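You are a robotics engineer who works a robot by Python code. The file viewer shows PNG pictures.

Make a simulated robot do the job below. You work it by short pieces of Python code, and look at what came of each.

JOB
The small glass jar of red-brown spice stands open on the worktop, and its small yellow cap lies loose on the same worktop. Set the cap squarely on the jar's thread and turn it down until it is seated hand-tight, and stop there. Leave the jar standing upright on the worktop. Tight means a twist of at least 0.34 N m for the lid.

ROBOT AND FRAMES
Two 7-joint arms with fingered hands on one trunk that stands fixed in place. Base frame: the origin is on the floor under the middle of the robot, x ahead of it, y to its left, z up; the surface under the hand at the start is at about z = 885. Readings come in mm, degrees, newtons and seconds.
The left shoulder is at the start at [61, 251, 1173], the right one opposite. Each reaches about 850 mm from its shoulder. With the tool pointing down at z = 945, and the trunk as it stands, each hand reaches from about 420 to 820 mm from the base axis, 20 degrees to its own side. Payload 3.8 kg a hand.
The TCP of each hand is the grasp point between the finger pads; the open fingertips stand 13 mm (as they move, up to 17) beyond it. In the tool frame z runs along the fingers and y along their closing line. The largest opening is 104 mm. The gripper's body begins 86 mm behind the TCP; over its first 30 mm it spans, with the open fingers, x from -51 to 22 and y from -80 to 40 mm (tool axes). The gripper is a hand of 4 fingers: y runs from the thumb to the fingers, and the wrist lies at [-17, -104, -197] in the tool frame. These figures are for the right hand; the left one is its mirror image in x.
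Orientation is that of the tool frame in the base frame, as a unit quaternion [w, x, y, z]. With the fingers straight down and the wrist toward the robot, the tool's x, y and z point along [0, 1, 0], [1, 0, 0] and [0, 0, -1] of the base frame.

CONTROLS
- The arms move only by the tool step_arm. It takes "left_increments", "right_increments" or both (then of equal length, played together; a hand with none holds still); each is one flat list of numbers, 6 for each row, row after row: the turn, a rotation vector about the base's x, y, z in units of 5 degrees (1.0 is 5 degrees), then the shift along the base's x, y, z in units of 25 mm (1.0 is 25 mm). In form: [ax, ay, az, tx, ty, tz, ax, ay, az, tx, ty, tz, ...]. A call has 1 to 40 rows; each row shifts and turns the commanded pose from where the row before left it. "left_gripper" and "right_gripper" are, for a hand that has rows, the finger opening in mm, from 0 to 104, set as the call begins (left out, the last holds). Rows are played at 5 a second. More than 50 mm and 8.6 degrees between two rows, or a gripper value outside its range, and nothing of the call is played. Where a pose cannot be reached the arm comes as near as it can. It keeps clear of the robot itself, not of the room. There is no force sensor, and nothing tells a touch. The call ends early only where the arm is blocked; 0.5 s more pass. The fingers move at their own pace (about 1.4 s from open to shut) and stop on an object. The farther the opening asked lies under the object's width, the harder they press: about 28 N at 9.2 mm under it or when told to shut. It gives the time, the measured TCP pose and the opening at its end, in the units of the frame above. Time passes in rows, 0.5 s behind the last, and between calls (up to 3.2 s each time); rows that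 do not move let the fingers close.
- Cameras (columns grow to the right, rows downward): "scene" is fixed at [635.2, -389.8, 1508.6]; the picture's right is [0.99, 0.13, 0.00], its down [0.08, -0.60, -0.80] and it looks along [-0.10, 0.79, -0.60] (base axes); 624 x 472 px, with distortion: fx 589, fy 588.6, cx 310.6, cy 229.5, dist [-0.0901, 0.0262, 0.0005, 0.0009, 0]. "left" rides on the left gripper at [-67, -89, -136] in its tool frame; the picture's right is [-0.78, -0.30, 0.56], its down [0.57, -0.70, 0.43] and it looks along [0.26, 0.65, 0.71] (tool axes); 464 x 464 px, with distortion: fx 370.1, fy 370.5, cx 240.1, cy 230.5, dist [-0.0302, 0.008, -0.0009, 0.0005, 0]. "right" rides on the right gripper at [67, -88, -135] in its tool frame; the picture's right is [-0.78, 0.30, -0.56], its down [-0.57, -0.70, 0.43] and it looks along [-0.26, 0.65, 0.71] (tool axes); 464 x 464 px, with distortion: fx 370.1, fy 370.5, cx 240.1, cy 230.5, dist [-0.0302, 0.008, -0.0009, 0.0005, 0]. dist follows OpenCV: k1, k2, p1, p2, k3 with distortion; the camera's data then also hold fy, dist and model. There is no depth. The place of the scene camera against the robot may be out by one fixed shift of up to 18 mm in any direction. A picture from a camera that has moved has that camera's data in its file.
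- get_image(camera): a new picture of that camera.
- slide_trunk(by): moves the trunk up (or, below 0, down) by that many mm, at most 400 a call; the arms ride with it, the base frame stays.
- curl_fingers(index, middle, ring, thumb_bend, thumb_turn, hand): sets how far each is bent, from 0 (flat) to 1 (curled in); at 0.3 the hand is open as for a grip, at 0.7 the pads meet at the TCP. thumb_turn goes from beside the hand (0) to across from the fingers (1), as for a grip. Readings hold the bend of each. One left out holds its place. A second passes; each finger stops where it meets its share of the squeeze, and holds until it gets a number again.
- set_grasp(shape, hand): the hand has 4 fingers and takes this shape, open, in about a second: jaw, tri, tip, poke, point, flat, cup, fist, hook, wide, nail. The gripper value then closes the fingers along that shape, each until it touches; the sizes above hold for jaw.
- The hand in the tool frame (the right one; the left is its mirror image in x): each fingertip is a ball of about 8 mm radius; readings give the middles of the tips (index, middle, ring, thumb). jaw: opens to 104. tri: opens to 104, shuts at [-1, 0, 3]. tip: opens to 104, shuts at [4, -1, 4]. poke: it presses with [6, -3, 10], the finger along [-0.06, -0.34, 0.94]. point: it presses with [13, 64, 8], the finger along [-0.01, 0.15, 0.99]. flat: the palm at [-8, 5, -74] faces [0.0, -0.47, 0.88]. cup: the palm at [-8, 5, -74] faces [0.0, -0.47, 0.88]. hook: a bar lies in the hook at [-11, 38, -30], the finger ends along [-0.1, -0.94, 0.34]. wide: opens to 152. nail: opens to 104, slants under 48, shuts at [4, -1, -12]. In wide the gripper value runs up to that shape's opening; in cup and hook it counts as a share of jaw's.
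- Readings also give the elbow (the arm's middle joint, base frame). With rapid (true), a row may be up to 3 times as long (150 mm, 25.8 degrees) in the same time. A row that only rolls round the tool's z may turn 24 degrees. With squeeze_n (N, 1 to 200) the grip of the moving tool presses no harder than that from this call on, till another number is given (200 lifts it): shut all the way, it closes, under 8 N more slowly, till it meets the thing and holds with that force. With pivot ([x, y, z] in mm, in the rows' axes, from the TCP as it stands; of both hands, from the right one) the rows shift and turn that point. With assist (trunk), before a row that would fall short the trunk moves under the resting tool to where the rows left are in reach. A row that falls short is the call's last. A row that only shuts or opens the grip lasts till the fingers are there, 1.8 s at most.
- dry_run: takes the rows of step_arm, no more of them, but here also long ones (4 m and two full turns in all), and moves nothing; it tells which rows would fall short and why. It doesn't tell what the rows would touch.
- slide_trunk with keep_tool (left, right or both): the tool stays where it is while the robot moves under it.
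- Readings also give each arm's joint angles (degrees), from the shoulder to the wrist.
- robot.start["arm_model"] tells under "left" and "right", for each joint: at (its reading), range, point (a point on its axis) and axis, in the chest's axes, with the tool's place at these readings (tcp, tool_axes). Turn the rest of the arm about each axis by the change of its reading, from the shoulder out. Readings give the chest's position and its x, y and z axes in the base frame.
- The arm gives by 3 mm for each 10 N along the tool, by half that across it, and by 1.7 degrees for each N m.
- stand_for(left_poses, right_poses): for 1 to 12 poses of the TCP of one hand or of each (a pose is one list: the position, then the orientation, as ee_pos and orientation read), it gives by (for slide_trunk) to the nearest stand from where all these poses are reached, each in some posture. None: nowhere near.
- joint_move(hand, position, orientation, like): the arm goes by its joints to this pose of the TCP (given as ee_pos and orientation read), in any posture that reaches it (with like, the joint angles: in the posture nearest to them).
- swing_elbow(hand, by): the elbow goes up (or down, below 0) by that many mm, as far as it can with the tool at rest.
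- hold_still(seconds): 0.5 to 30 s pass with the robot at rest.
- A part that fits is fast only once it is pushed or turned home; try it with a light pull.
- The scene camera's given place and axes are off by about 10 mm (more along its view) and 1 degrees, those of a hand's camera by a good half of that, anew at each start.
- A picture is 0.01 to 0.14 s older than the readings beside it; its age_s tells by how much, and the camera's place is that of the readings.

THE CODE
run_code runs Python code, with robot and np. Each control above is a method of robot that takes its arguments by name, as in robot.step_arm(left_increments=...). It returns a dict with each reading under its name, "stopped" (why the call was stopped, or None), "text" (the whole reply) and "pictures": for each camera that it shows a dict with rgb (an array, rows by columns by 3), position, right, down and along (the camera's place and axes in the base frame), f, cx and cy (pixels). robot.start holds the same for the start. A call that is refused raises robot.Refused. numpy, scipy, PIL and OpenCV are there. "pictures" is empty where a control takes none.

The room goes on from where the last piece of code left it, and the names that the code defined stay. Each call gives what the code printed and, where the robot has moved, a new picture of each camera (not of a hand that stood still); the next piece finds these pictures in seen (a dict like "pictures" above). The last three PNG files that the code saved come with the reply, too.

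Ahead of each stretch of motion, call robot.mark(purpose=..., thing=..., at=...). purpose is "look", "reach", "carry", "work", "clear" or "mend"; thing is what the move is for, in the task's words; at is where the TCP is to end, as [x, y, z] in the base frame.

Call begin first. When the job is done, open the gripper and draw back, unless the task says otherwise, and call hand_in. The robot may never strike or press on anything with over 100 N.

Request:
begin()

```text
The code runs in /workdir/runs/start0.
t: 0.0
left_ee_pos: [437.8, 423.3, 1140.2]
left_orientation: [-0.001, 0.707, 0.707, -0.001]
left_opening: 103.8
left_shape: jaw
left_bend: [0.3, 0.3, 0.3, 0.3, 0.98]
left_fingertips: [[-11.6, 59.7, 3.0], [11.6, 59.8, 5.3], [35.4, 60.1, 0.0], [-0.5, -59.8, 0.4]]
left_joint angles: [53.8, 74.3, -5.7, 118.9, 78.7, -101.7, 29.9]
left_elbow: [149.6, 558.0, 1134.7]
right_ee_pos: [591.3, -86.0, 1183.5]
right_orientation: [0.001, 0.707, 0.707, -0.001]
right_opening: 103.5
right_shape: jaw
right_bend: [0.3, 0.3, 0.3, 0.3, 0.98]
right_fingertips: [[11.8, 59.1, 3.4], [-10.6, 60.1, 3.5], [-34.6, 58.9, -0.2], [0.5, -60.0, 1.0]]
right_joint angles: [92.1, 10.6, -42.3, 86.4, 41.3, -115.6, 46.0]
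right_elbow: [380.8, -289.4, 1170.7]
trunk travel left (down, up): [-325.0, 431.0]
chest position: [45.3, 1.9, 1175.3]
chest axes: [[0.9936, -0.0003, -0.1131], [0.0002, 1.0, -0.0012], [0.1131, 0.0012, 0.9936]]
at 0 s; pictures: scene, right, left
```

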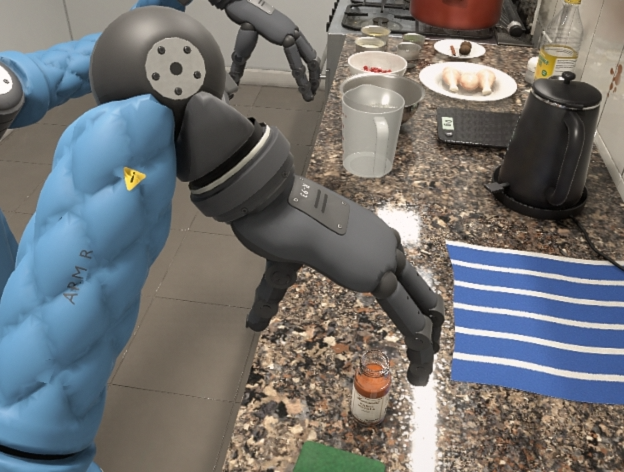

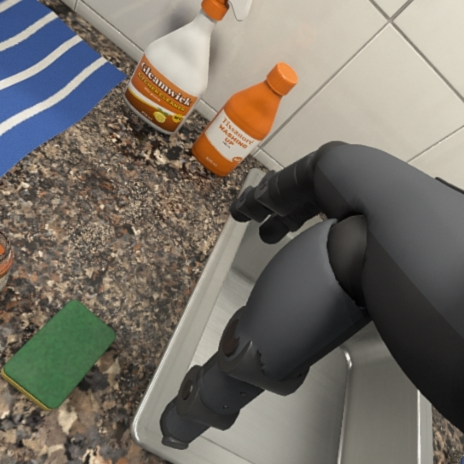

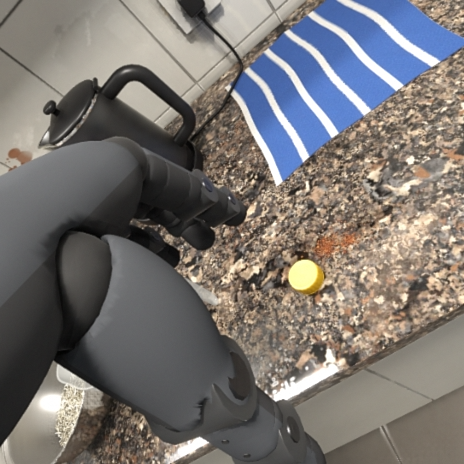

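```python
import cv2, json
from PIL import Image
s=robot.start
print(s.keys())
for k,p in s['pictures'].items():
    print(k,{a:(b if a!='rgb' else b.shape) for a,b in p.items()})
print(json.dumps(s['arm_model'],default=lambda o:np.array(o).tolist()))
def up(img,box,sc,name):
    x0,y0,x1,y1=box
    im=Image.fromarray(np.asarray(img)[y0:y1,x0:x1]).resize(((x1-x0)*sc,(y1-y0)*sc),Image.BICUBIC)
    im.save(name)
P0=s['pictures']
up(P0['scene']['rgb'],(320,330,440,450),8,'a.png')
up(P0['left']['rgb'],(260,220,380,340),8,'b.png')
up(P0['scene']['rgb'],(0,0,624,472),2,'c.png')
```

```text
dict_keys(['stopped', 'text', 't', 'left_ee_pos', 'left_orientation', 'left_opening', 'left_shape', 'left_bend', 'left_fingertips', 'left_joint angles', 'left_elbow', 'right_ee_pos', 'right_orientation', 'right_opening', 'right_shape', 'right_bend', 'right_fingertips', 'right_joint angles', 'right_elbow', 'trunk travel left (down, up)', 'chest position', 'chest axes', 'pictures', 'arm_model'])
scene {'position': array([ 635.2, -389.8, 1508.6]), 'right': array([0.9921, 0.1256, 0.    ]), 'down': array([ 0.0754, -0.5956, -0.7997]), 'along': array([-0.1005,  0.7934, -0.6004]), 'f': 589.0, 'cx': 310.6, 'cy': 229.5, 'fy': 588.6, 'dist': array([-0.0901,  0.0262,  0.0005,  0.0009,  0.    ]), 'model': 'radial', 'age_s': 0.117, 'rgb': (472, 624, 3)}
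right {'position': array([ 503.2,  -18. , 1320. ]), 'right': array([ 0.296 , -0.7755,  0.5576]), 'down': array([-0.7026, -0.5723, -0.4231]), 'along': array([ 0.6472, -0.2665, -0.7142]), 'f': 370.1, 'cx': 240.1, 'cy': 230.5, 'fy': 370.5, 'dist': array([-0.0302,  0.008 , -0.0009,  0.0005,  0.    ]), 'model': 'radial', 'age_s': 0.102, 'rgb': (464, 464, 3)}
left {'position': array([ 346.9,  357.2, 1277.1]), 'right': array([-0.2968, -0.7764, -0.5559]), 'down': array([-0.7022,  0.572 , -0.424 ]), 'along': array([ 0.6472,  0.2645, -0.7149]), 'f': 370.1, 'cx': 240.1, 'cy': 230.5, 'fy': 370.5, 'dist': array([-0.0302,  0.008 , -0.0009,  0.0005,  0.    ]), 'model': 'radial', 'age_s': 0.106, 'rgb': (464, 464, 3)}
{"left": {"at": [53.84, 74.31, -5.75, 118.92, 78.7, -101.72, 29.94], "range": [[-66.0, 170.0], [-23.0, 147.0], [-147.0, 147.0], [2.0, 144.0], [-164.0, 164.0], [-115.0, 115.0], [-172.0, 172.0]], "point": [[15.8, 180.2, 0.8], [15.8, 249.2, 0.9], [37.0, 342.3, -14.4], [105.9, 558.8, -27.8], [166.2, 536.7, 48.5], [262.1, 437.5, 196.5], [300.1, 437.6, 156.7]], "axis": [[0.0001, -1.0, -0.0012], [0.5872, -0.0009, 0.8094], [-0.2188, -0.963, 0.1577], [0.7166, -0.2682, -0.6439], [-0.4739, 0.49, -0.7316], [-0.3614, -0.8659, -0.3458], [-0.69, -0.0011, 0.7239]], "slides": [false, false, false, false, false, false, false], "tcp": [388.5, 421.0, 13.3], "tool_axes": [[0.0001, 1.0, 0.0017], [0.9933, -0.0003, 0.1154], [0.1154, 0.0017, -0.9933]]}, "right": {"at": [92.13, 10.57, -42.28, 86.39, 41.28, -115.63, 45.99], "range": [[-66.0, 170.0], [-23.0, 147.0], [-147.0, 147.0], [2.0, 144.0], [-164.0, 164.0], [-115.0, 115.0], [-172.0, 172.0]], "point": [[15.9, -183.1, 0.3], [15.9, -252.1, 0.2], [110.9, -269.8, 4.1], [335.3, -291.6, 35.1], [378.9, -236.6, 105.9], [410.2, -105.6, 256.9], [448.1, -105.5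, 217.1]], "axis": [[0.0001, -1.0, -0.0012], [0.0406, 0.0012, -0.9992], [0.9823, -0.1833, 0.0397], [-0.1628, -0.7282, 0.6658], [0.1547, 0.6476, 0.7461], [0.5206, -0.6953, 0.4955], [0.6901, 0.0009, -0.7237]], "slides": [false, false, false, false, false, false, false], "tcp": [536.6, -88.5, 73.8], "tool_axes": [[-0.0001, 1.0, 0.0011], [0.9933, 0.0, 0.1156], [0.1156, 0.0011, -0.9933]]}}
at 0 s; pictures: a.png, b.png, c.png
```

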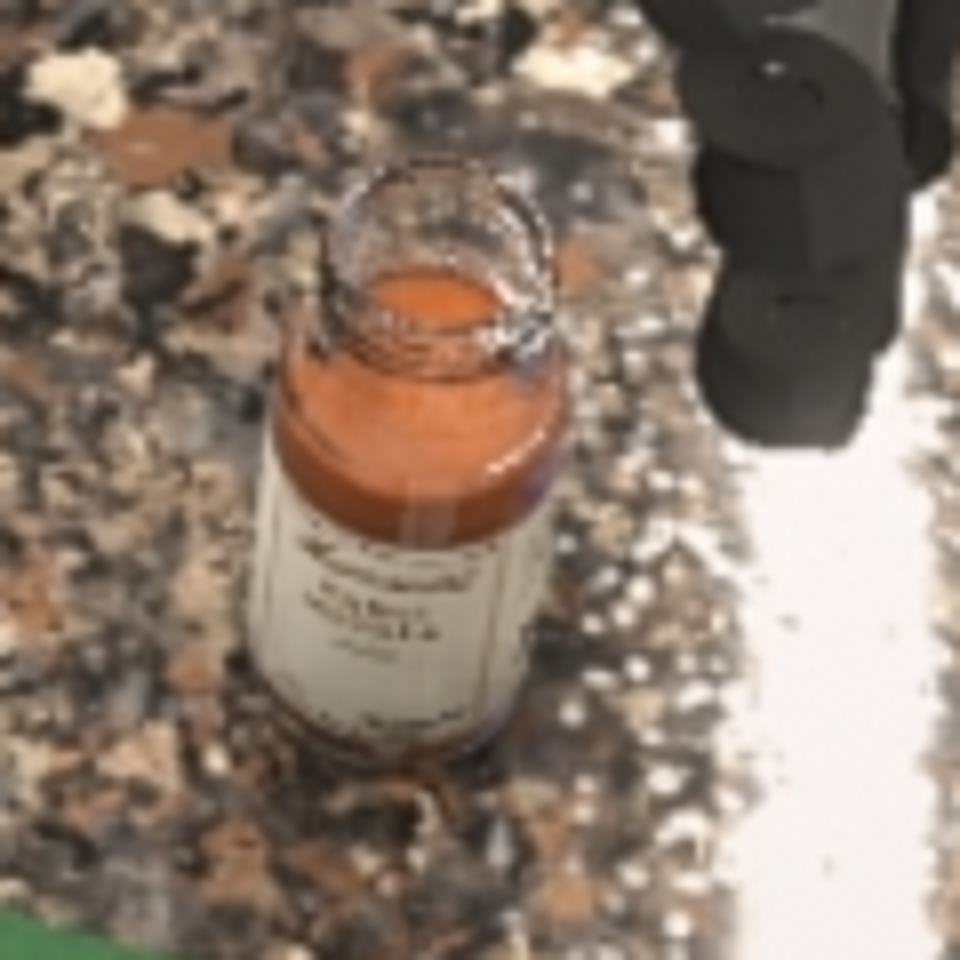

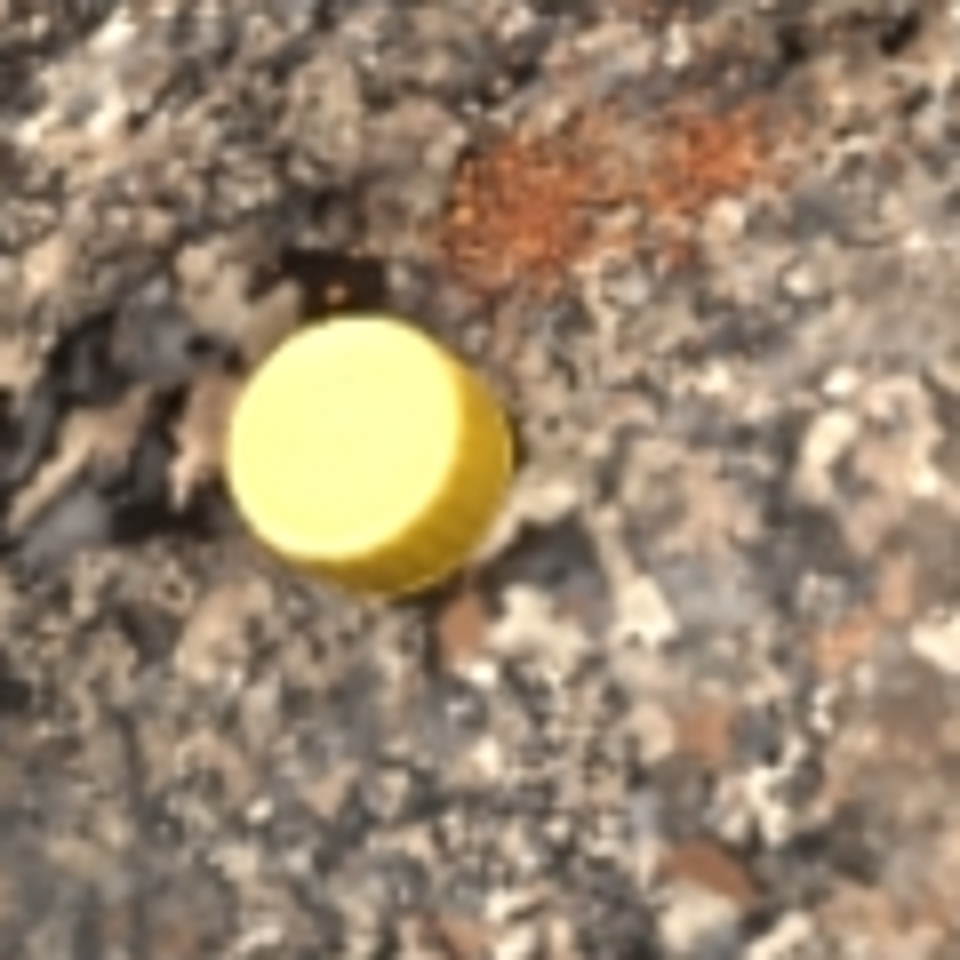

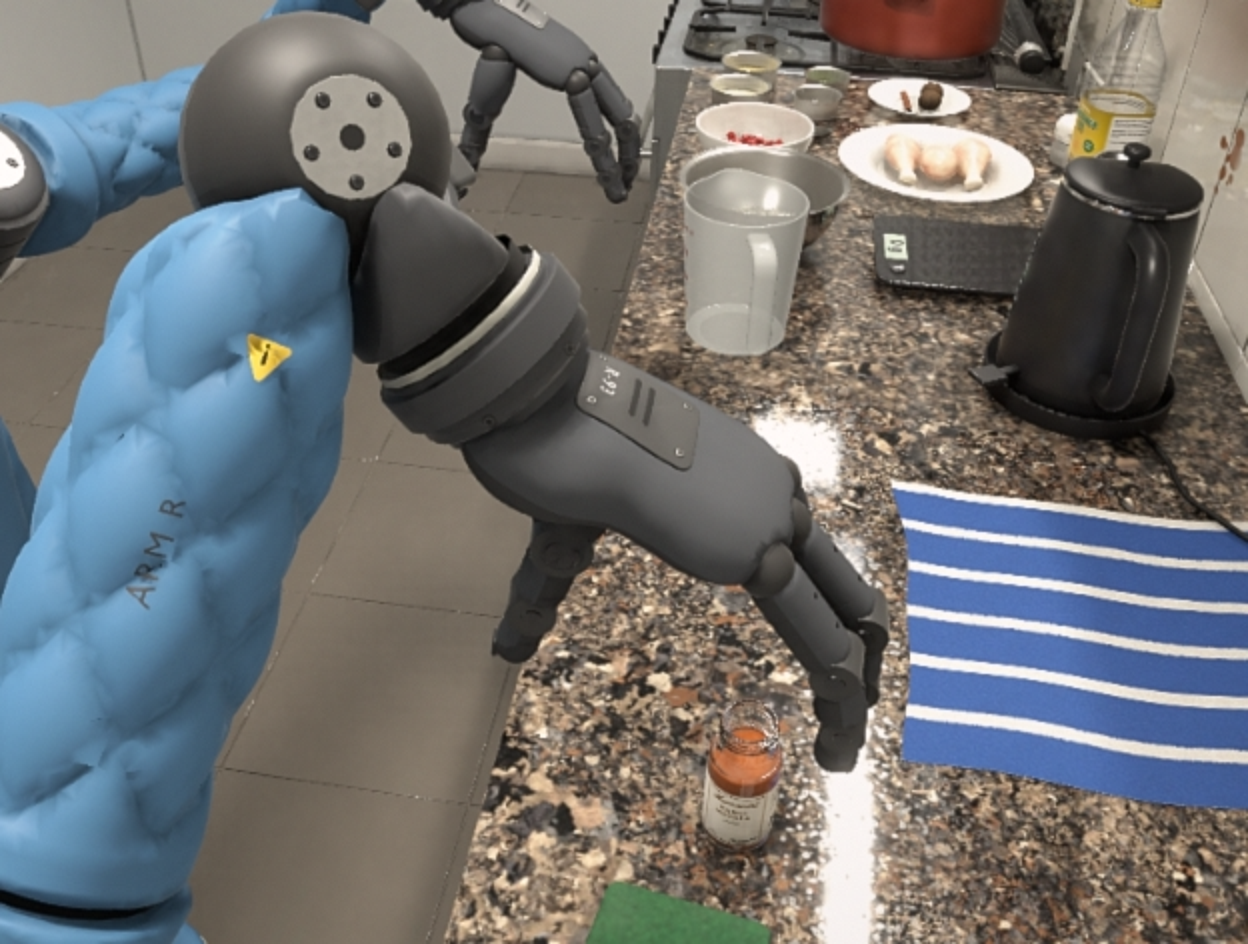

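```python
from scipy.spatial.transform import Rotation as Rot
def Kd(p):
    return np.array([[p['f'],0,p['cx']],[0,p['fy'],p['cy']],[0,0,1.]]),np.array(p['dist'],float)
def Rc(p):
    M=np.stack([p['right'],p['down'],p['along']],1)
    U,_,V=np.linalg.svd(M); return U@V
def ray(p,uv):
    K,d=Kd(p)
    n=cv2.undistortPoints(np.array([[uv]],float),K,d)[0,0]
    v=Rc(p)@np.array([n[0],n[1],1]); return np.array(p['position'],float),v/np.linalg.norm(v)
def onz(p,uv,z):
    o,v=ray(p,uv); return o+v*(z-o[2])/v[2]
def proj(p,X):
    X=np.atleast_2d(np.array(X,float)); K,d=Kd(p)
    Xc=(X-p['position'])@Rc(p)
    return cv2.projectPoints(Xc,np.zeros(3),np.zeros(3),K,d)[0][:,0]
def tri(rs):
    A=np.zeros((3,3));b=np.zeros(3)
    for o,v in rs:
        M=np.eye(3)-np.outer(v,v);A+=M;b+=M@o
    X=np.linalg.solve(A,b)
    return X,[np.linalg.norm(np.cross(X-o,v)) for o,v in rs]
np.set_printoptions(precision=1,suppress=True,linewidth=150)
sc,L,Rr=P0['scene'],P0['left'],P0['right']
print('jar base',onz(sc,(320+385/8-.5,330+665/8-.5),885))
for z in (960,970,980,990): print('jar mouth',z,onz(sc,(320+440/8-.5,330+245/8-.5),z))
for z in (895,900,905): print('cap',z,onz(L,(260+345/8-.5,220+435/8-.5),z))
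print('cloth corner', tri([ray(sc,(446,241)),ray(L,(277,184))]))
print('cloth corner', tri([ray(sc,(451,379)),ray(L,(463,43))]))
print('sponge', tri([ray(sc,(307,441)),ray(Rr,(0,373))]))
print('sponge', tri([ray(sc,(384,463)),ray(Rr,(72,300))]))
for uv in [(225,470),(260,335),(315,140)]: print('edge',onz(sc,uv,885))
for uv in [(72,300),(116,335),(50,408),(2,372),(0,270)]: print('sponge R',onz(Rr,uv,910))
print('jug',onz(sc,(368,165),885),'kettle',onz(sc,(540,190),885))
print('cloth',onz(sc,(446,241),885),onz(sc,(451,379),885))
up(P0['right']['rgb'],(0,200,160,420),5,'a.png')
up(P0['left']['rgb'],(0,0,464,464),2,'b.png')
```

```text
jar base [649.9  63.4 885. ]
jar mouth 960 [652.4  85.2 960. ]
jar mouth 970 [652.1  76.5 970. ]
jar mouth 980 [651.8  67.9 980. ]
jar mouth 990 [651.5  59.2 990. ]
cap 895 [575.9 446.3 895. ]
cap 900 [572.9 445.1 900. ]
cap 905 [569.9 444.  905. ]
cloth corner (array([759.5, 428.5, 874.3]), [np.float64(12.664811394467536), np.float64(12.664811394467542)])
cloth corner (array([748.5, 121.9, 883.6]), [np.float64(10.55189039067332), np.float64(10.551890390673636)])
sponge (array([571.8,  -7.3, 909.8]), [np.float64(11.011143763935683), np.float64(11.011143763935427)])
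sponge (array([662.9, -21.9, 903.6]), [np.float64(9.694715269148558), np.float64(9.694715269148476)])
edge [490.8 -37.1 885. ]
edge [490.7 176.2 885. ]
edge [498.9 763.7 885. ]
sponge R [651.1 -25.7 910. ]
sponge R [642.6 -85.1 910. ]
sponge R [554.3 -65.6 910. ]
sponge R [562.7 -11.9 910. ]
sponge R [640.2  48.  910. ]
jug [620.7 669.9 885. ] kettle [961.6 619.4 885. ]
cloth [766.8 430.8 885. ] [757.2 129.5 885. ]
at 0 s; pictures: a.png, b.png
```

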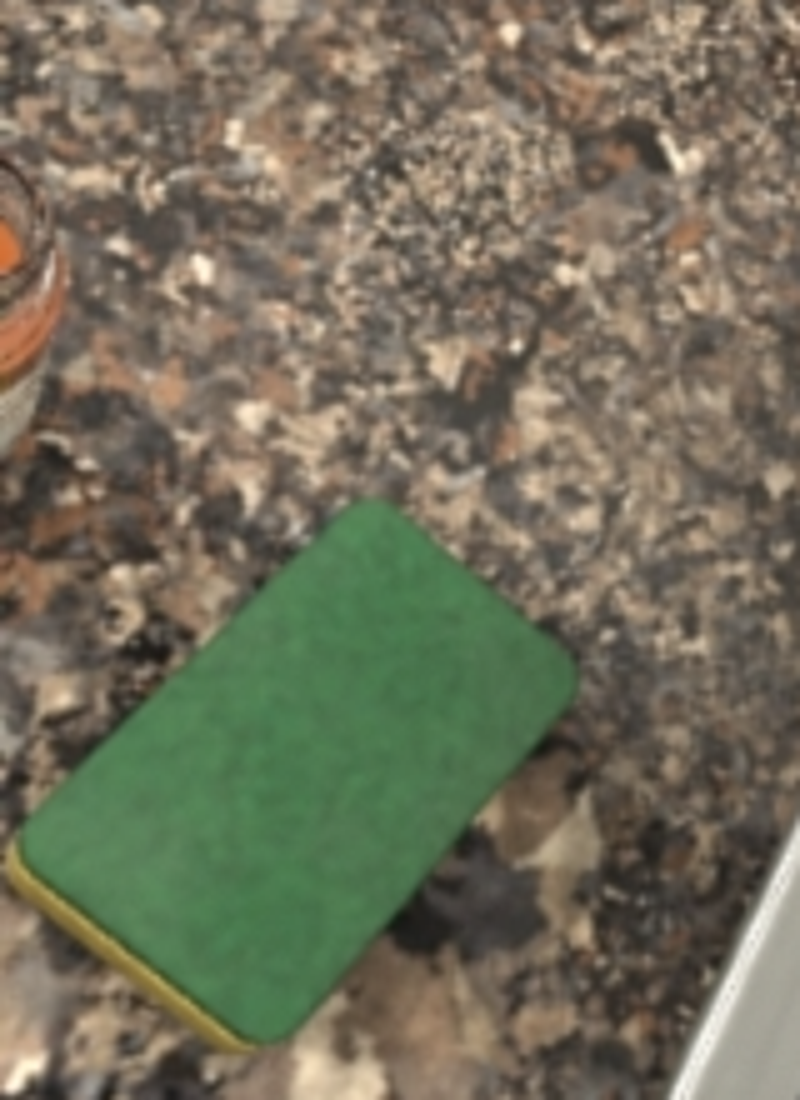

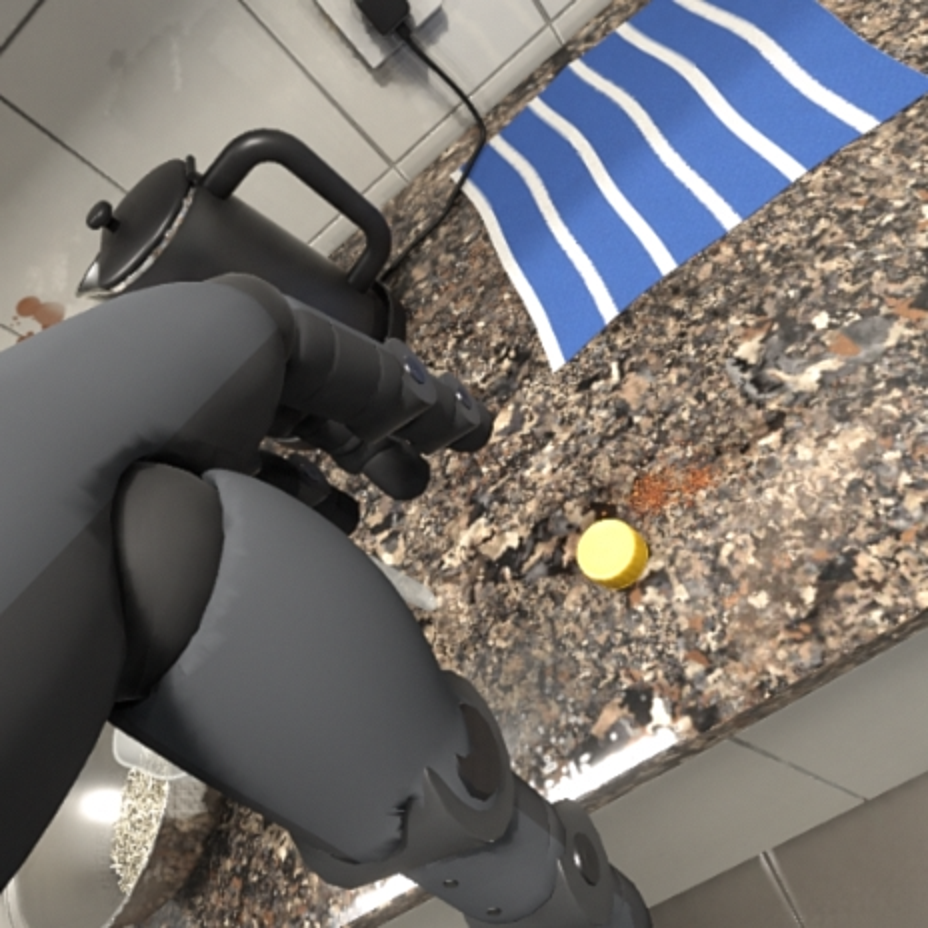

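```python
from scipy.optimize import least_squares
AM=s['arm_model']
def chest(r): return np.array(r['chest position']),np.array(r['chest axes']).T
def fk(h,q,ch,pts=False):
    m=AM[h];R=np.eye(3);t=np.zeros(3);P=[]
    for i in range(7):
        a=np.array(m['axis'][i]);a=a/np.linalg.norm(a);p=np.array(m['point'][i])
        P.append(R@p+t)
        Ri=Rot.from_rotvec(a*np.radians(q[i]-m['at'][i])).as_matrix()
        t=t+R@(p-Ri@p);R=R@Ri
    pos=ch[0]+ch[1]@(R@np.array(m['tcp'])+t);RR=ch[1]@R@np.array(m['tool_axes']).T
    if pts: return pos,RR,[ch[0]+ch[1]@p for p in P]
    return pos,RR
def ik(h,pos,R,q0,ch,w=0.02):
    rg=np.array(AM[h]['range']);q0=np.clip(q0,rg[:,0]+2.1,rg[:,1]-2.1)
    def f(q):
        p,RR=fk(h,q,ch)
        return np.r_[p-pos,np.degrees(Rot.from_matrix(RR@R.T).as_rotvec())*3,w*(q-q0)]
    r=least_squares(f,q0,bounds=(rg[:,0]+2,rg[:,1]-2),max_nfev=60)
    return r.x,np.linalg.norm(r.fun[:6])
R0=np.array([[0,1,0],[1,0,0],[0,0,-1.]]).T
def Rz(a): return Rot.from_euler('z',a,degrees=True).as_matrix()
def down(psi): return Rz(psi)@R0
def quat(R):
    q=Rot.from_matrix(R).as_quat();return [q[3],q[0],q[1],q[2]]
def mat(q): return Rot.from_quat([q[1],q[2],q[3],q[0]]).as_matrix()
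ch0=chest(s)
J=np.array([645,55,978.])
for dz in (-100,0,80,160):
    ch=(ch0[0]+[0,0,dz],ch0[1])
    print('dz',dz)
    q00,e=ik('left',J,down(-20),np.array(AM['left']['at']),ch)
    for rng in (range(-20,121,20),range(-40,-161,-20)):
        q=q00
        for psi in rng:
            q,e=ik('left',J,down(psi),q,ch)
            print(psi,q,round(e,1))
            if e>5:break
for rng in ([-100,-60,0,40,60],[-130,-60,0,60,90],[-160,-100,0,60]):
    try: print(rng,robot.stand_for(left_poses=[list(J)+quat(down(a)) for a in rng]))
    except Exception as ex: print(ex)
```

```text
dz -100
-20 [ 82.6  11.  -46.9  77.1  44.8 -91.7  26.4] 0.0
0 [ 83.6   7.8 -49.4  77.2  34.5 -99.6  45.5] 0.0
20 [  85.4    2.8  -51.4   72.3   26.4 -108.1   61.9] 0.0
40 [  92.3   -0.7  -61.2   62.    31.5 -113.    81.6] 0.0
60 [ 102.2   -6.8  -77.6   44.9   48.5 -113.   100.2] 0.0
80 [ 106.4  -21.   -87.1   14.5   57.1 -111.1  106. ] 5.8
-40 [ 82.6  11.5 -43.5  71.8  55.8 -87.5   3.8] 0.0
-60 [ 84.5   9.3 -40.4  61.2  66.2 -88.3 -21. ] 0.0
-80 [ 89.6   4.2 -38.2  43.6  73.8 -93.1 -47.4] 0.0
-100 [101.5  -5.3 -39.7  11.   78.6 -97.5 -80. ] 7.0
dz 0
-20 [ 72.   13.5 -50.4  80.3  39.8 -83.1  27.8] 0.0
0 [ 72.2   9.7 -52.   80.4  28.2 -92.   47.6] 0.0
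20 [  73.5    4.3  -53.1   75.6   19.5 -101.7   64.2] 0.0
40 [  75.7   -2.4  -53.1   65.8   13.4 -109.8   78.9] 0.0
60 [  84.1   -7.3  -62.7   49.9   23.9 -113.    98.8] 0.0
80 [  93.9  -21.   -73.3   15.9   37.9 -107.3  110. ] 1.0
100 [  96.4  -21.   -87.6   13.3   58.8 -109.6  127.9] 22.2
-40 [ 72.4  14.3 -47.7  75.2  52.7 -78.1   3.7] 0.0
-60 [ 74.4  12.1 -44.7  65.   65.1 -79.1 -22.8] 0.0
-80 [ 79.1   7.  -42.4  48.7  74.1 -85.1 -49.9] 0.0
-100 [ 92.3  -5.1 -42.6  11.4  79.2 -91.4 -85.2] 2.0
-120 [  93.    -5.9  -46.8   11.    82.2  -97.1 -101.6] 23.3
dz 80
-20 [ 63.2  12.8 -50.2  78.3  33.5 -75.6  26. ] 0.0
0 [ 62.7   8.7 -50.8  78.4  20.5 -84.8  46.3] 0.0
20 [ 63.7   3.  -51.2  73.5  10.9 -94.5  63.4] 0.0
40 [  66.    -3.9  -50.5   63.5    4.3 -102.6   78.7] 0.0
60 [  70.7  -11.9  -48.1   46.9    0.8 -107.2   93.6] 0.0
80 [  86.2  -21.   -77.    15.1   38.  -100.1  114. ] 4.0
100 [  88.4  -21.   -87.5   12.7   55.4 -102.8  130.9] 24.9
-40 [ 64.5  13.9 -48.2  73.1  48.4 -70.6   0.8] 0.0
-60 [ 67.1  11.7 -45.4  62.7  62.3 -72.1 -27.3] 0.0
-80 [ 72.5   6.2 -42.9  45.6  72.1 -78.8 -55.8] 0.0
-100 [ 85.   -5.1 -43.4  11.1  78.4 -84.7 -89.8] 5.0
dz 160
-20 [ 56.7  11.3 -51.1  72.   28.9 -65.9  24.3] 0.0
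0 [ 55.5   7.  -50.6  72.2  14.3 -75.1  45.8] 0.0
20 [ 56.3   1.  -50.2  66.9   4.  -84.7  63.8] 0.0
40 [ 59.2  -6.2 -48.9  55.9  -2.5 -92.5  80. ] 0.0
60 [ 65.9 -15.3 -46.1  35.7  -4.8 -95.4  96.4] 0.0
80 [ 78.7 -21.  -80.5  13.1  37.4 -90.9 117.6] 13.1
-40 [ 58.7  12.4 -49.8  66.5  46.1 -61.   -3.2] 0.0
-60 [ 61.9   9.6 -46.5  55.   61.7 -63.6 -34.3] 0.0
-80 [ 69.    2.5 -42.8  33.8  71.6 -71.3 -66.1] 0.0
-100 [ 77.8  -5.  -43.8  11.   77.7 -76.6 -94.5] 14.3
[-100, -60, 0, 40, 60] {'stopped': None, 'text': 'by: -200.0', 'by': -200.0, 'pictures': {}}
[-130, -60, 0, 60, 90] {'stopped': None, 'text': 'by: None', 'by': None, 'pictures': {}}
[-160, -100, 0, 60] {'stopped': None, 'text': 'by: None', 'by': None, 'pictures': {}}
at 0 s; pictures: scene
```

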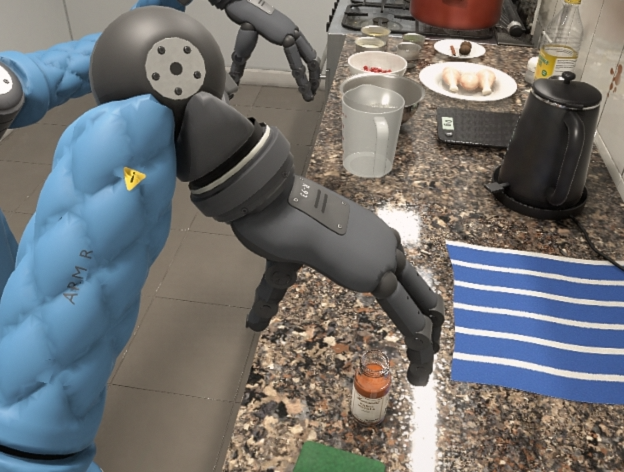

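```python
def side(az,p):
    a,p=np.radians([az,p])
    z=np.array([np.cos(a)*np.cos(p),np.sin(a)*np.cos(p),-np.sin(p)]);x=np.array([np.cos(a)*np.sin(p),np.sin(a)*np.sin(p),np.cos(p)])
    return np.stack([x,np.cross(z,x),z],1)
from scipy.spatial.transform import Slerp
def interp(p0,Ra,p1,Rb,n):
    sl=Slerp([0,1],Rot.from_matrix([Ra,Rb]))
    return [(np.array(p0)+(np.array(p1)-p0)*t,sl(t).as_matrix()) for t in np.linspace(0,1,n+1)[1:]]
for az in (30,45,60,75,90):
  for p in (15,25):
    q=np.array(AM['right']['at'])
    for pp,RR in interp(np.array(s['right_ee_pos']),mat(s['right_orientation']),np.array([645,55,935.]),side(az,p),8):
        q,e=ik('right',pp,RR,q,ch0)
    _,_,pts=fk('right',q,ch0,True)
    print(az,p,q,round(e,1),'elbow',pts[3],'wrist',pts[5],'rot',np.degrees(Rot.from_matrix(side(az,p)@R0.T).magnitude()).round())
# orthophotos
def ortho(p,x0,x1,y0,y1,res=1.0,z=885,img=None):
    xs=np.arange(x1,x0,-res);ys=np.arange(y1,y0,-res)
    X,Y=np.meshgrid(xs,ys,indexing='ij')
    W=np.stack([X.ravel(),Y.ravel(),np.full(X.size,z)],1)
    uv=proj(p,W).astype(np.float32)
    Xc=(W-p['position'])@Rc(p)
    uv[(Xc[:,2]<1)|(np.hypot(Xc[:,0],Xc[:,1])>1.2*Xc[:,2])]=-10
    uv=uv.reshape(X.shape+(2,))
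    return cv2.remap(np.asarray(p['rgb'] if img is None else img),uv[...,0],uv[...,1],cv2.INTER_CUBIC)
Image.fromarray(np.vstack([ortho(p,460,960,-250,750) for p in (sc,L,Rr)])).save('a.png')
```

```text
30 15 [ 42.6  -4.6 -57.2  80.1 -44.  -71.6 152.2] 0.0 elbow [ 262.9 -199.4  926.1] wrist [424.7  48.3 969.7] rot 93.0
30 25 [ 47.2  -4.8 -58.1  81.4 -32.6 -79.3 142.5] 0.0 elbow [ 281.7 -198.4  942.9] wrist [ 432.4   52.8 1002.8] rot 86.0
45 15 [ 34.   -2.7 -43.7  87.5 -37.1 -50.1 133.2] 0.0 elbow [ 229.1 -214.8  899.6] wrist [433.9  -8.5 969.6] rot 86.0
45 25 [ 40.8  -0.4 -48.8  88.9 -25.6 -62.7 126.1] 0.0 elbow [ 259.8 -225.6  919.7] wrist [ 440.2   -2.2 1002.8] rot 78.0
60 15 [ 30.2  -3.4 -31.   88.8 -10.  -34.7  99.8] 0.0 elbow [ 214.1 -215.7  890.8] wrist [457.5 -61.  969.6] rot 80.0
60 25 [ 37.    0.9 -38.2  90.6  -7.5 -48.5 101.8] 0.0 elbow [ 245.6 -236.7  908.4] wrist [ 462.   -53.2 1002.8] rot 71.0
75 15 [ 35.3   2.4 -30.   84.2  28.1 -30.6  69.8] 0.0 elbow [ 239.9 -249.1  904.2] wrist [ 493.9 -105.6  969.6] rot 76.0
75 25 [ 39.    3.4 -32.7  86.6  21.1 -41.9  74.4] 0.0 elbow [ 256.7 -253.4  916.1] wrist [ 496.2  -96.9 1002.8] rot 67.0
90 15 [ 40.4   0.9 -22.6  73.3  63.3 -39.8  31.9] 0.0 elbow [ 264.5 -243.7  922.2] wrist [ 540.6 -139.2  969.6] rot 75.0
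90 25 [ 43.8   3.5 -27.9  76.7  51.4 -44.3  42.9] 0.0 elbow [ 278.3 -256.2  934. ] wrist [ 540.6 -130.2 1002.7] rot 65.0
at 0 s; pictures: a.png
```

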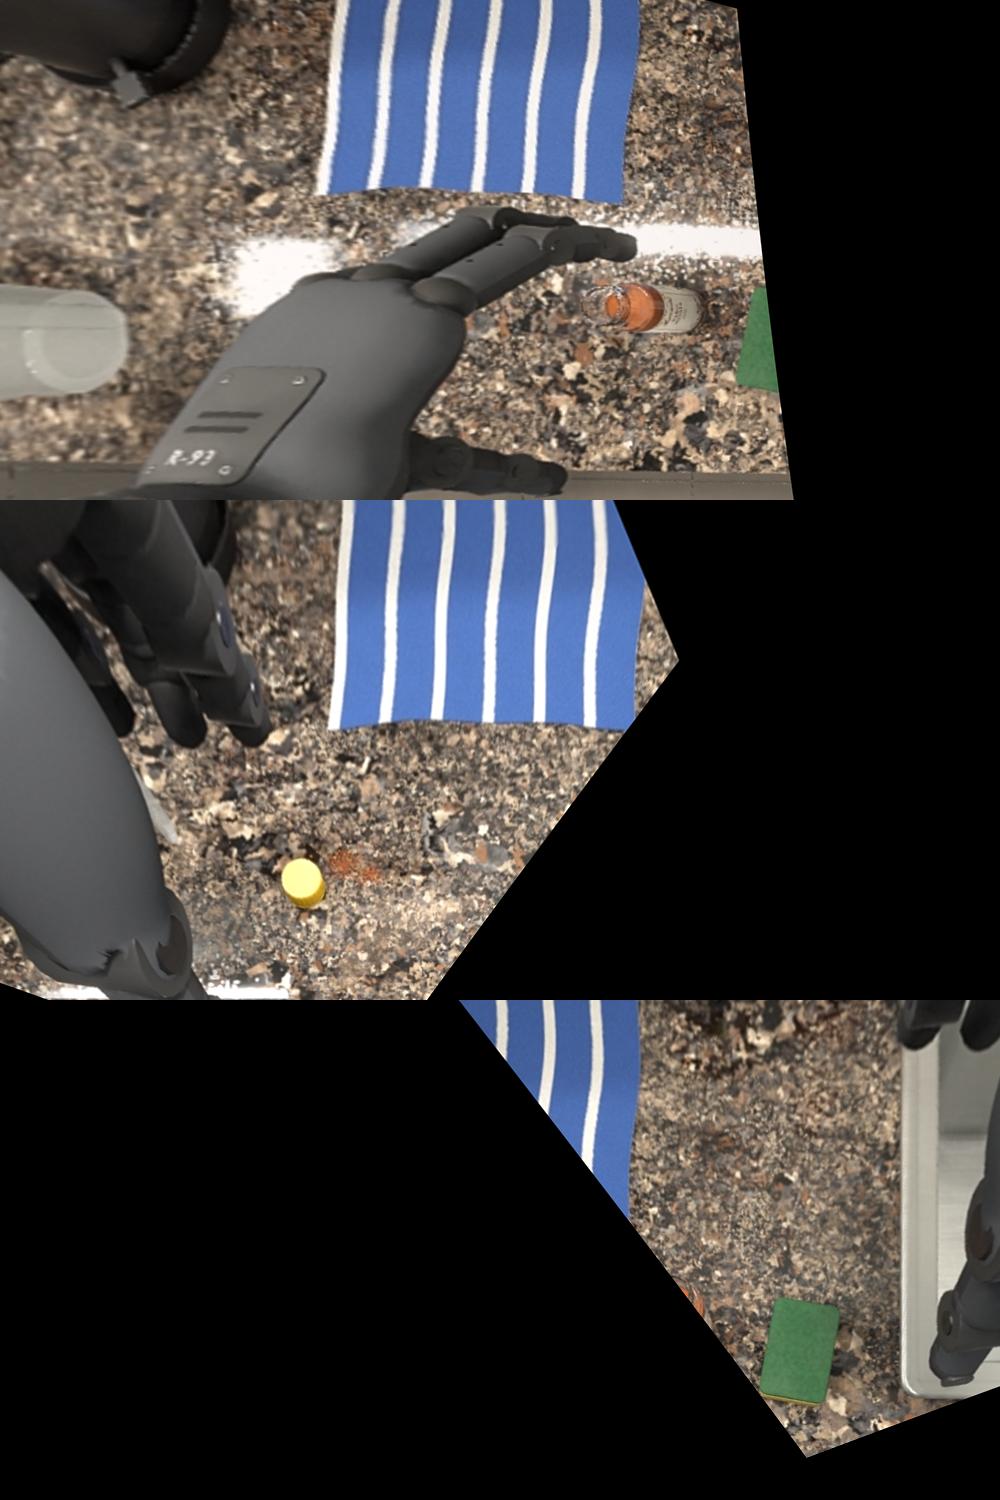

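```python
CMD={h:(np.array(s[h+'_ee_pos'],float),mat(s[h+'_orientation'])) for h in ('left','right')}
LOG=[('start',s,dict(P0))]
def ease(n,ramp=0.3):
    t=(np.arange(n)+0.5)/n
    v=np.minimum(1,np.minimum(t,1-t)/ramp); v=np.sin(v*np.pi/2)
    return np.cumsum(v)/v.sum()
def path(h,p1,R1,n,via=None,ramp=0.3,start=None):
    p0,Ra=start or CMD[h];p1=np.array(p1,float)
    sl=Slerp([0,1],Rot.from_matrix([Ra,R1]))
    C=[p0]+[np.array(v,float) for v in (via or [])]+[p1]
    def bez(t):
        P=list(C)
        while len(P)>1:P=[a*(1-t)+b*t for a,b in zip(P[:-1],P[1:])]
        return P[0]
    return [(bez(t),sl(min(t,1)).as_matrix()) for t in ease(n,ramp)]
def rows(h,poses):
    p,R=CMD[h];out=[]
    for pp,RR in poses:
        out+=list(np.degrees(Rot.from_matrix(RR@R.T).as_rotvec())/5)+list((pp-p)/25);p,R=pp,RR
    return [float(x) for x in out]
def mx(r):
    a=np.array(r).reshape(-1,6);return (np.linalg.norm(a[:,:3],axis=1).max()*5).round(1),(np.linalg.norm(a[:,3:],axis=1).max()*25).round(1)
def dry(**kw):
    a={h+'_increments':rows(h,p) for h,p in kw.items()}
    print({k:mx(v) for k,v in a.items()});print(robot.dry_run(**a)['text'])
def err(r,h):
    p,R=CMD[h]
    return np.array(r[h+'_ee_pos'])-p,np.degrees(Rot.from_matrix(mat(r[h+'_orientation'])@R.T).as_rotvec())
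def show(r):
    print('t',r['t'],'stopped',r['stopped'],'chest',r.get('chest position'))
    for h in ('left','right'):
        e=err(r,h)
        print(h,r[h+'_ee_pos'],'err',np.round(e[0],2).tolist(),np.round(e[1],2).tolist(),'open',r[h+'_opening'],'tips',r[h+'_fingertips'],'q',r[h+'_joint angles'],'elbow',r[h+'_elbow'])
def go(name,left=None,right=None,**kw):
    a={}
    for h,p in (('left',left),('right',right)):
        if p is not None:a[h+'_increments']=rows(h,p)
    r=robot.step_arm(**a,**kw)
    for h,p in (('left',left),('right',right)):
        if p is not None:CMD[h]=p[-1]
    LOG.append((name,r,dict(r['pictures'])));show(r)
    if r['stopped']:print(r['text'])
    return r
RG=side(45,22)
pr=path('right',[583,8,992],RG,15)
pl=path('left',[573,445,965],down(45),15,via=[[545,440,1060]])
dry(left=pl,right=pr)
```

```text
{'left_increments': (np.float64(3.8), np.float64(20.8)), 'right_increments': (np.float64(6.8), np.float64(18.2))}
every row is in reach
left fingertips at the last pose, as now bent (base frame): [[621.0, 478.0, 964.0], [605.0, 495.0, 963.0], [588.0, 512.0, 967.0], [528.0, 402.0, 965.0]]
right fingertips at the last pose, as now bent (base frame): [[628.0, -29.0, 1004.0], [623.0, -36.0, 982.0], [614.0, -44.0, 962.0], [540.0, 50.0, 994.0]]
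at 0 s; pictures: scene
```

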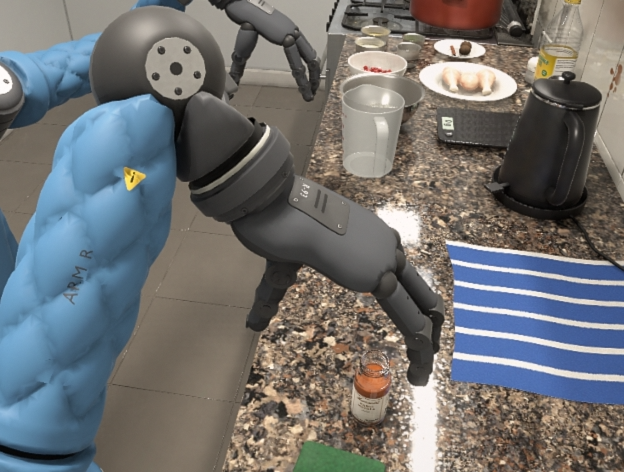

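```python
robot.mark(purpose='reach',thing='yellow cap (left hand) and spice jar (right hand)',at=[573,445,965])
r=robot.set_grasp(shape='tri',hand='left');show(r);LOG.append(('tri',r,{}))
r=go('pre',left=pl,right=pr,left_gripper=80,right_gripper=84)
```

```text
t 0.9 stopped None chest [45.3, 1.9, 1175.3]
left [437.3, 423.1, 1139.8] err [-0.5, -0.2, -0.4] [-0.08, -0.08, 0.0] open 103.9 tips [[-11.6, 59.7, 3.0], [11.6, 59.8, 5.3], [31.3, -9.1, -48.9], [-0.5, -59.8, 0.4]] q [53.7, 74.4, -5.6, 119.0, 78.8, -101.7, 30.0] elbow [149.8, 559.0, 1134.2]
right [590.8, -86.0, 1183.2] err [-0.5, 0.0, -0.3] [0.0, 0.0, 0.0] open 103.5 tips [[11.8, 59.1, 3.4], [-10.6, 60.1, 3.5], [-34.6, 58.9, -0.2], [0.5, -60.0, 1.0]] q [92.1, 10.6, -42.3, 86.5, 41.3, -115.7, 46.0] elbow [380.8, -289.6, 1171.4]
t 5.2 stopped None chest [46.0, 1.6, 1172.8]
left [569.6, 444.8, 967.1] err [-3.4, -0.2, 2.1] [0.36, -0.03, -0.03] open 80.6 tips [[-10.7, 48.4, 3.4], [10.7, 47.0, 3.6], [30.5, -7.5, -54.7], [0.5, -48.3, 2.8]] q [54.1, 53.2, -32.2, 101.4, 32.0, -101.2, 64.2] elbow [229.8, 499.5, 1050.0]
right [582.0, 7.8, 994.7] err [-1.0, -0.2, 2.7] [0.08, 0.1, 0.05] open 85.4 tips [[10.9, 50.3, 3.5], [-10.7, 50.1, 5.0], [-34.3, 50.0, 0.1], [0.1, -50.5, 2.3]] q [42.6, 13.4, -54.8, 114.7, -18.9, -78.3, 129.7] elbow [262.5, -302.1, 925.0]
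at 5 s; pictures: scene, right, left
```

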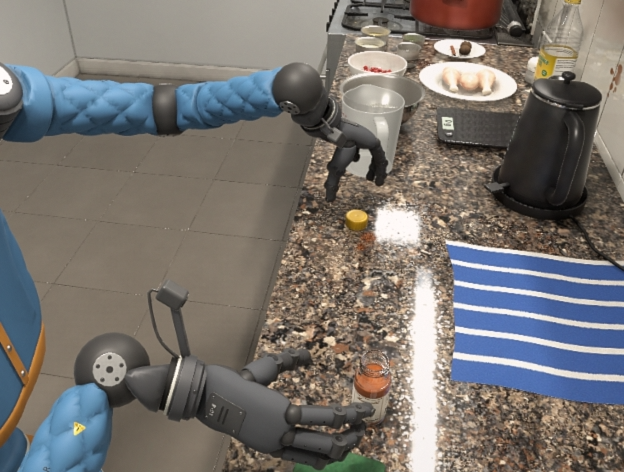

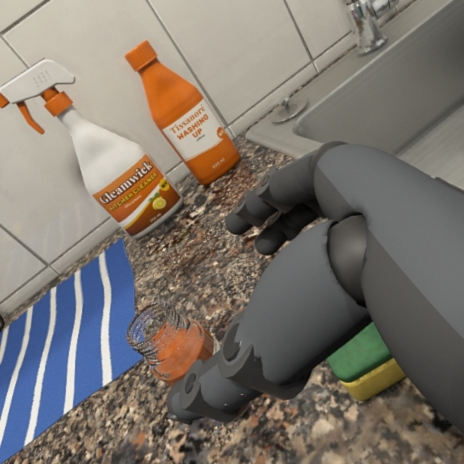

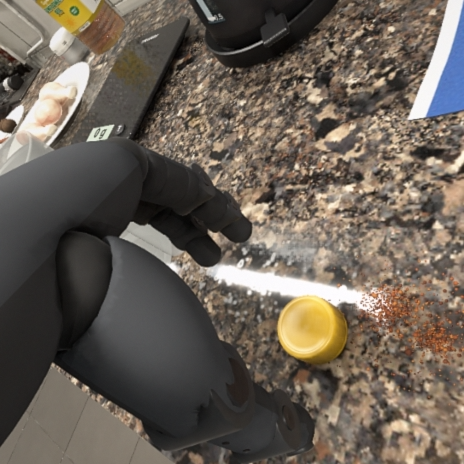

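```python
def snap(name,cams=('scene','left','right')):
    P={}
    for c in cams:
        r=robot.get_image(camera=c);P.update(r['pictures'])
    LOG.append((name,r,P));return r,P
r,P1=snap('pre_s')
print(r['text'])
for k,p in P1.items(): print(k,p['position'],p['along'].tolist(),'| move',LOG[-2][2][k]['position'],'| seen',seen[k]['position'])
Image.fromarray(np.vstack([ortho(P1[k],460,960,-250,750) for k in ('scene','left','right')])).save('a.png')
```

```text
taken
Traceback (most recent call last):
  File "code7", line 9, in <module>
    for k,p in P1.items(): print(k,p['position'],p['along'].tolist(),'| move',LOG[-2][2][k]['position'],'| seen',seen[k]['position'])
                                                                              ~~~~~~~~~~^^^
KeyError: 'scene'
at 5 s; pictures: none, as the robot has not moved
```

```python
print(r.keys())
for k,p in P1.items(): print(k,p['position'],p['along'].tolist(),p['age_s'],'| seen',seen[k]['position'],seen[k]['along'].tolist())
rp=LOG[-2][1]
for h in ('left','right'):
    for rr,PP in ((s,P0),(rp,P1)):
        R=mat(rr[h+'_orientation']);print(h,R.T@(PP[h]['position']-rr[h+'_ee_pos']),np.round(R.T@Rc(PP[h]),4).T.tolist())
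Image.fromarray(np.vstack([ortho(P1[k],460,960,-250,750) for k in ('scene','left','right')])).save('a.png')
```

```text
dict_keys(['stopped', 'text', 'taken', 'pictures'])
scene [ 635.2 -389.8 1508.6] [-0.1005, 0.7934, -0.6004] 0.099 | seen [ 635.2 -389.8 1508.6] [-0.1005, 0.7934, -0.6004]
left [ 554.6  334.  1102.6] [0.2733, 0.6489, -0.7101] 0.121 | seen [ 554.6  334.  1102.6] [0.2733, 0.6489, -0.7101]
right [ 448.1   -2.1 1108.6] [0.8554, -0.0566, -0.5147] 0.117 | seen [ 448.1   -2.1 1108.6] [0.8554, -0.0566, -0.5147]
left [ -66.1  -91.3 -136.6] [[-0.7764, -0.2952, 0.5568], [0.572, -0.701, 0.426], [0.2645, 0.6492, 0.7131]]
left [ -67.2  -88.3 -136.2] [[-0.7756, -0.2984, 0.5563], [0.5739, -0.7003, 0.4245], [0.2629, 0.6485, 0.7144]]
right [  67.6  -88.1 -136.7] [[-0.7771, 0.296, -0.5554], [-0.5711, -0.7025, 0.4247], [-0.2645, 0.6472, 0.715]]
right [  67.3  -88.  -136.8] [[-0.7758, 0.2983, -0.556], [-0.573, -0.7021, 0.4227], [-0.2643, 0.6465, 0.7156]]
at 5 s; pictures: a.png
```

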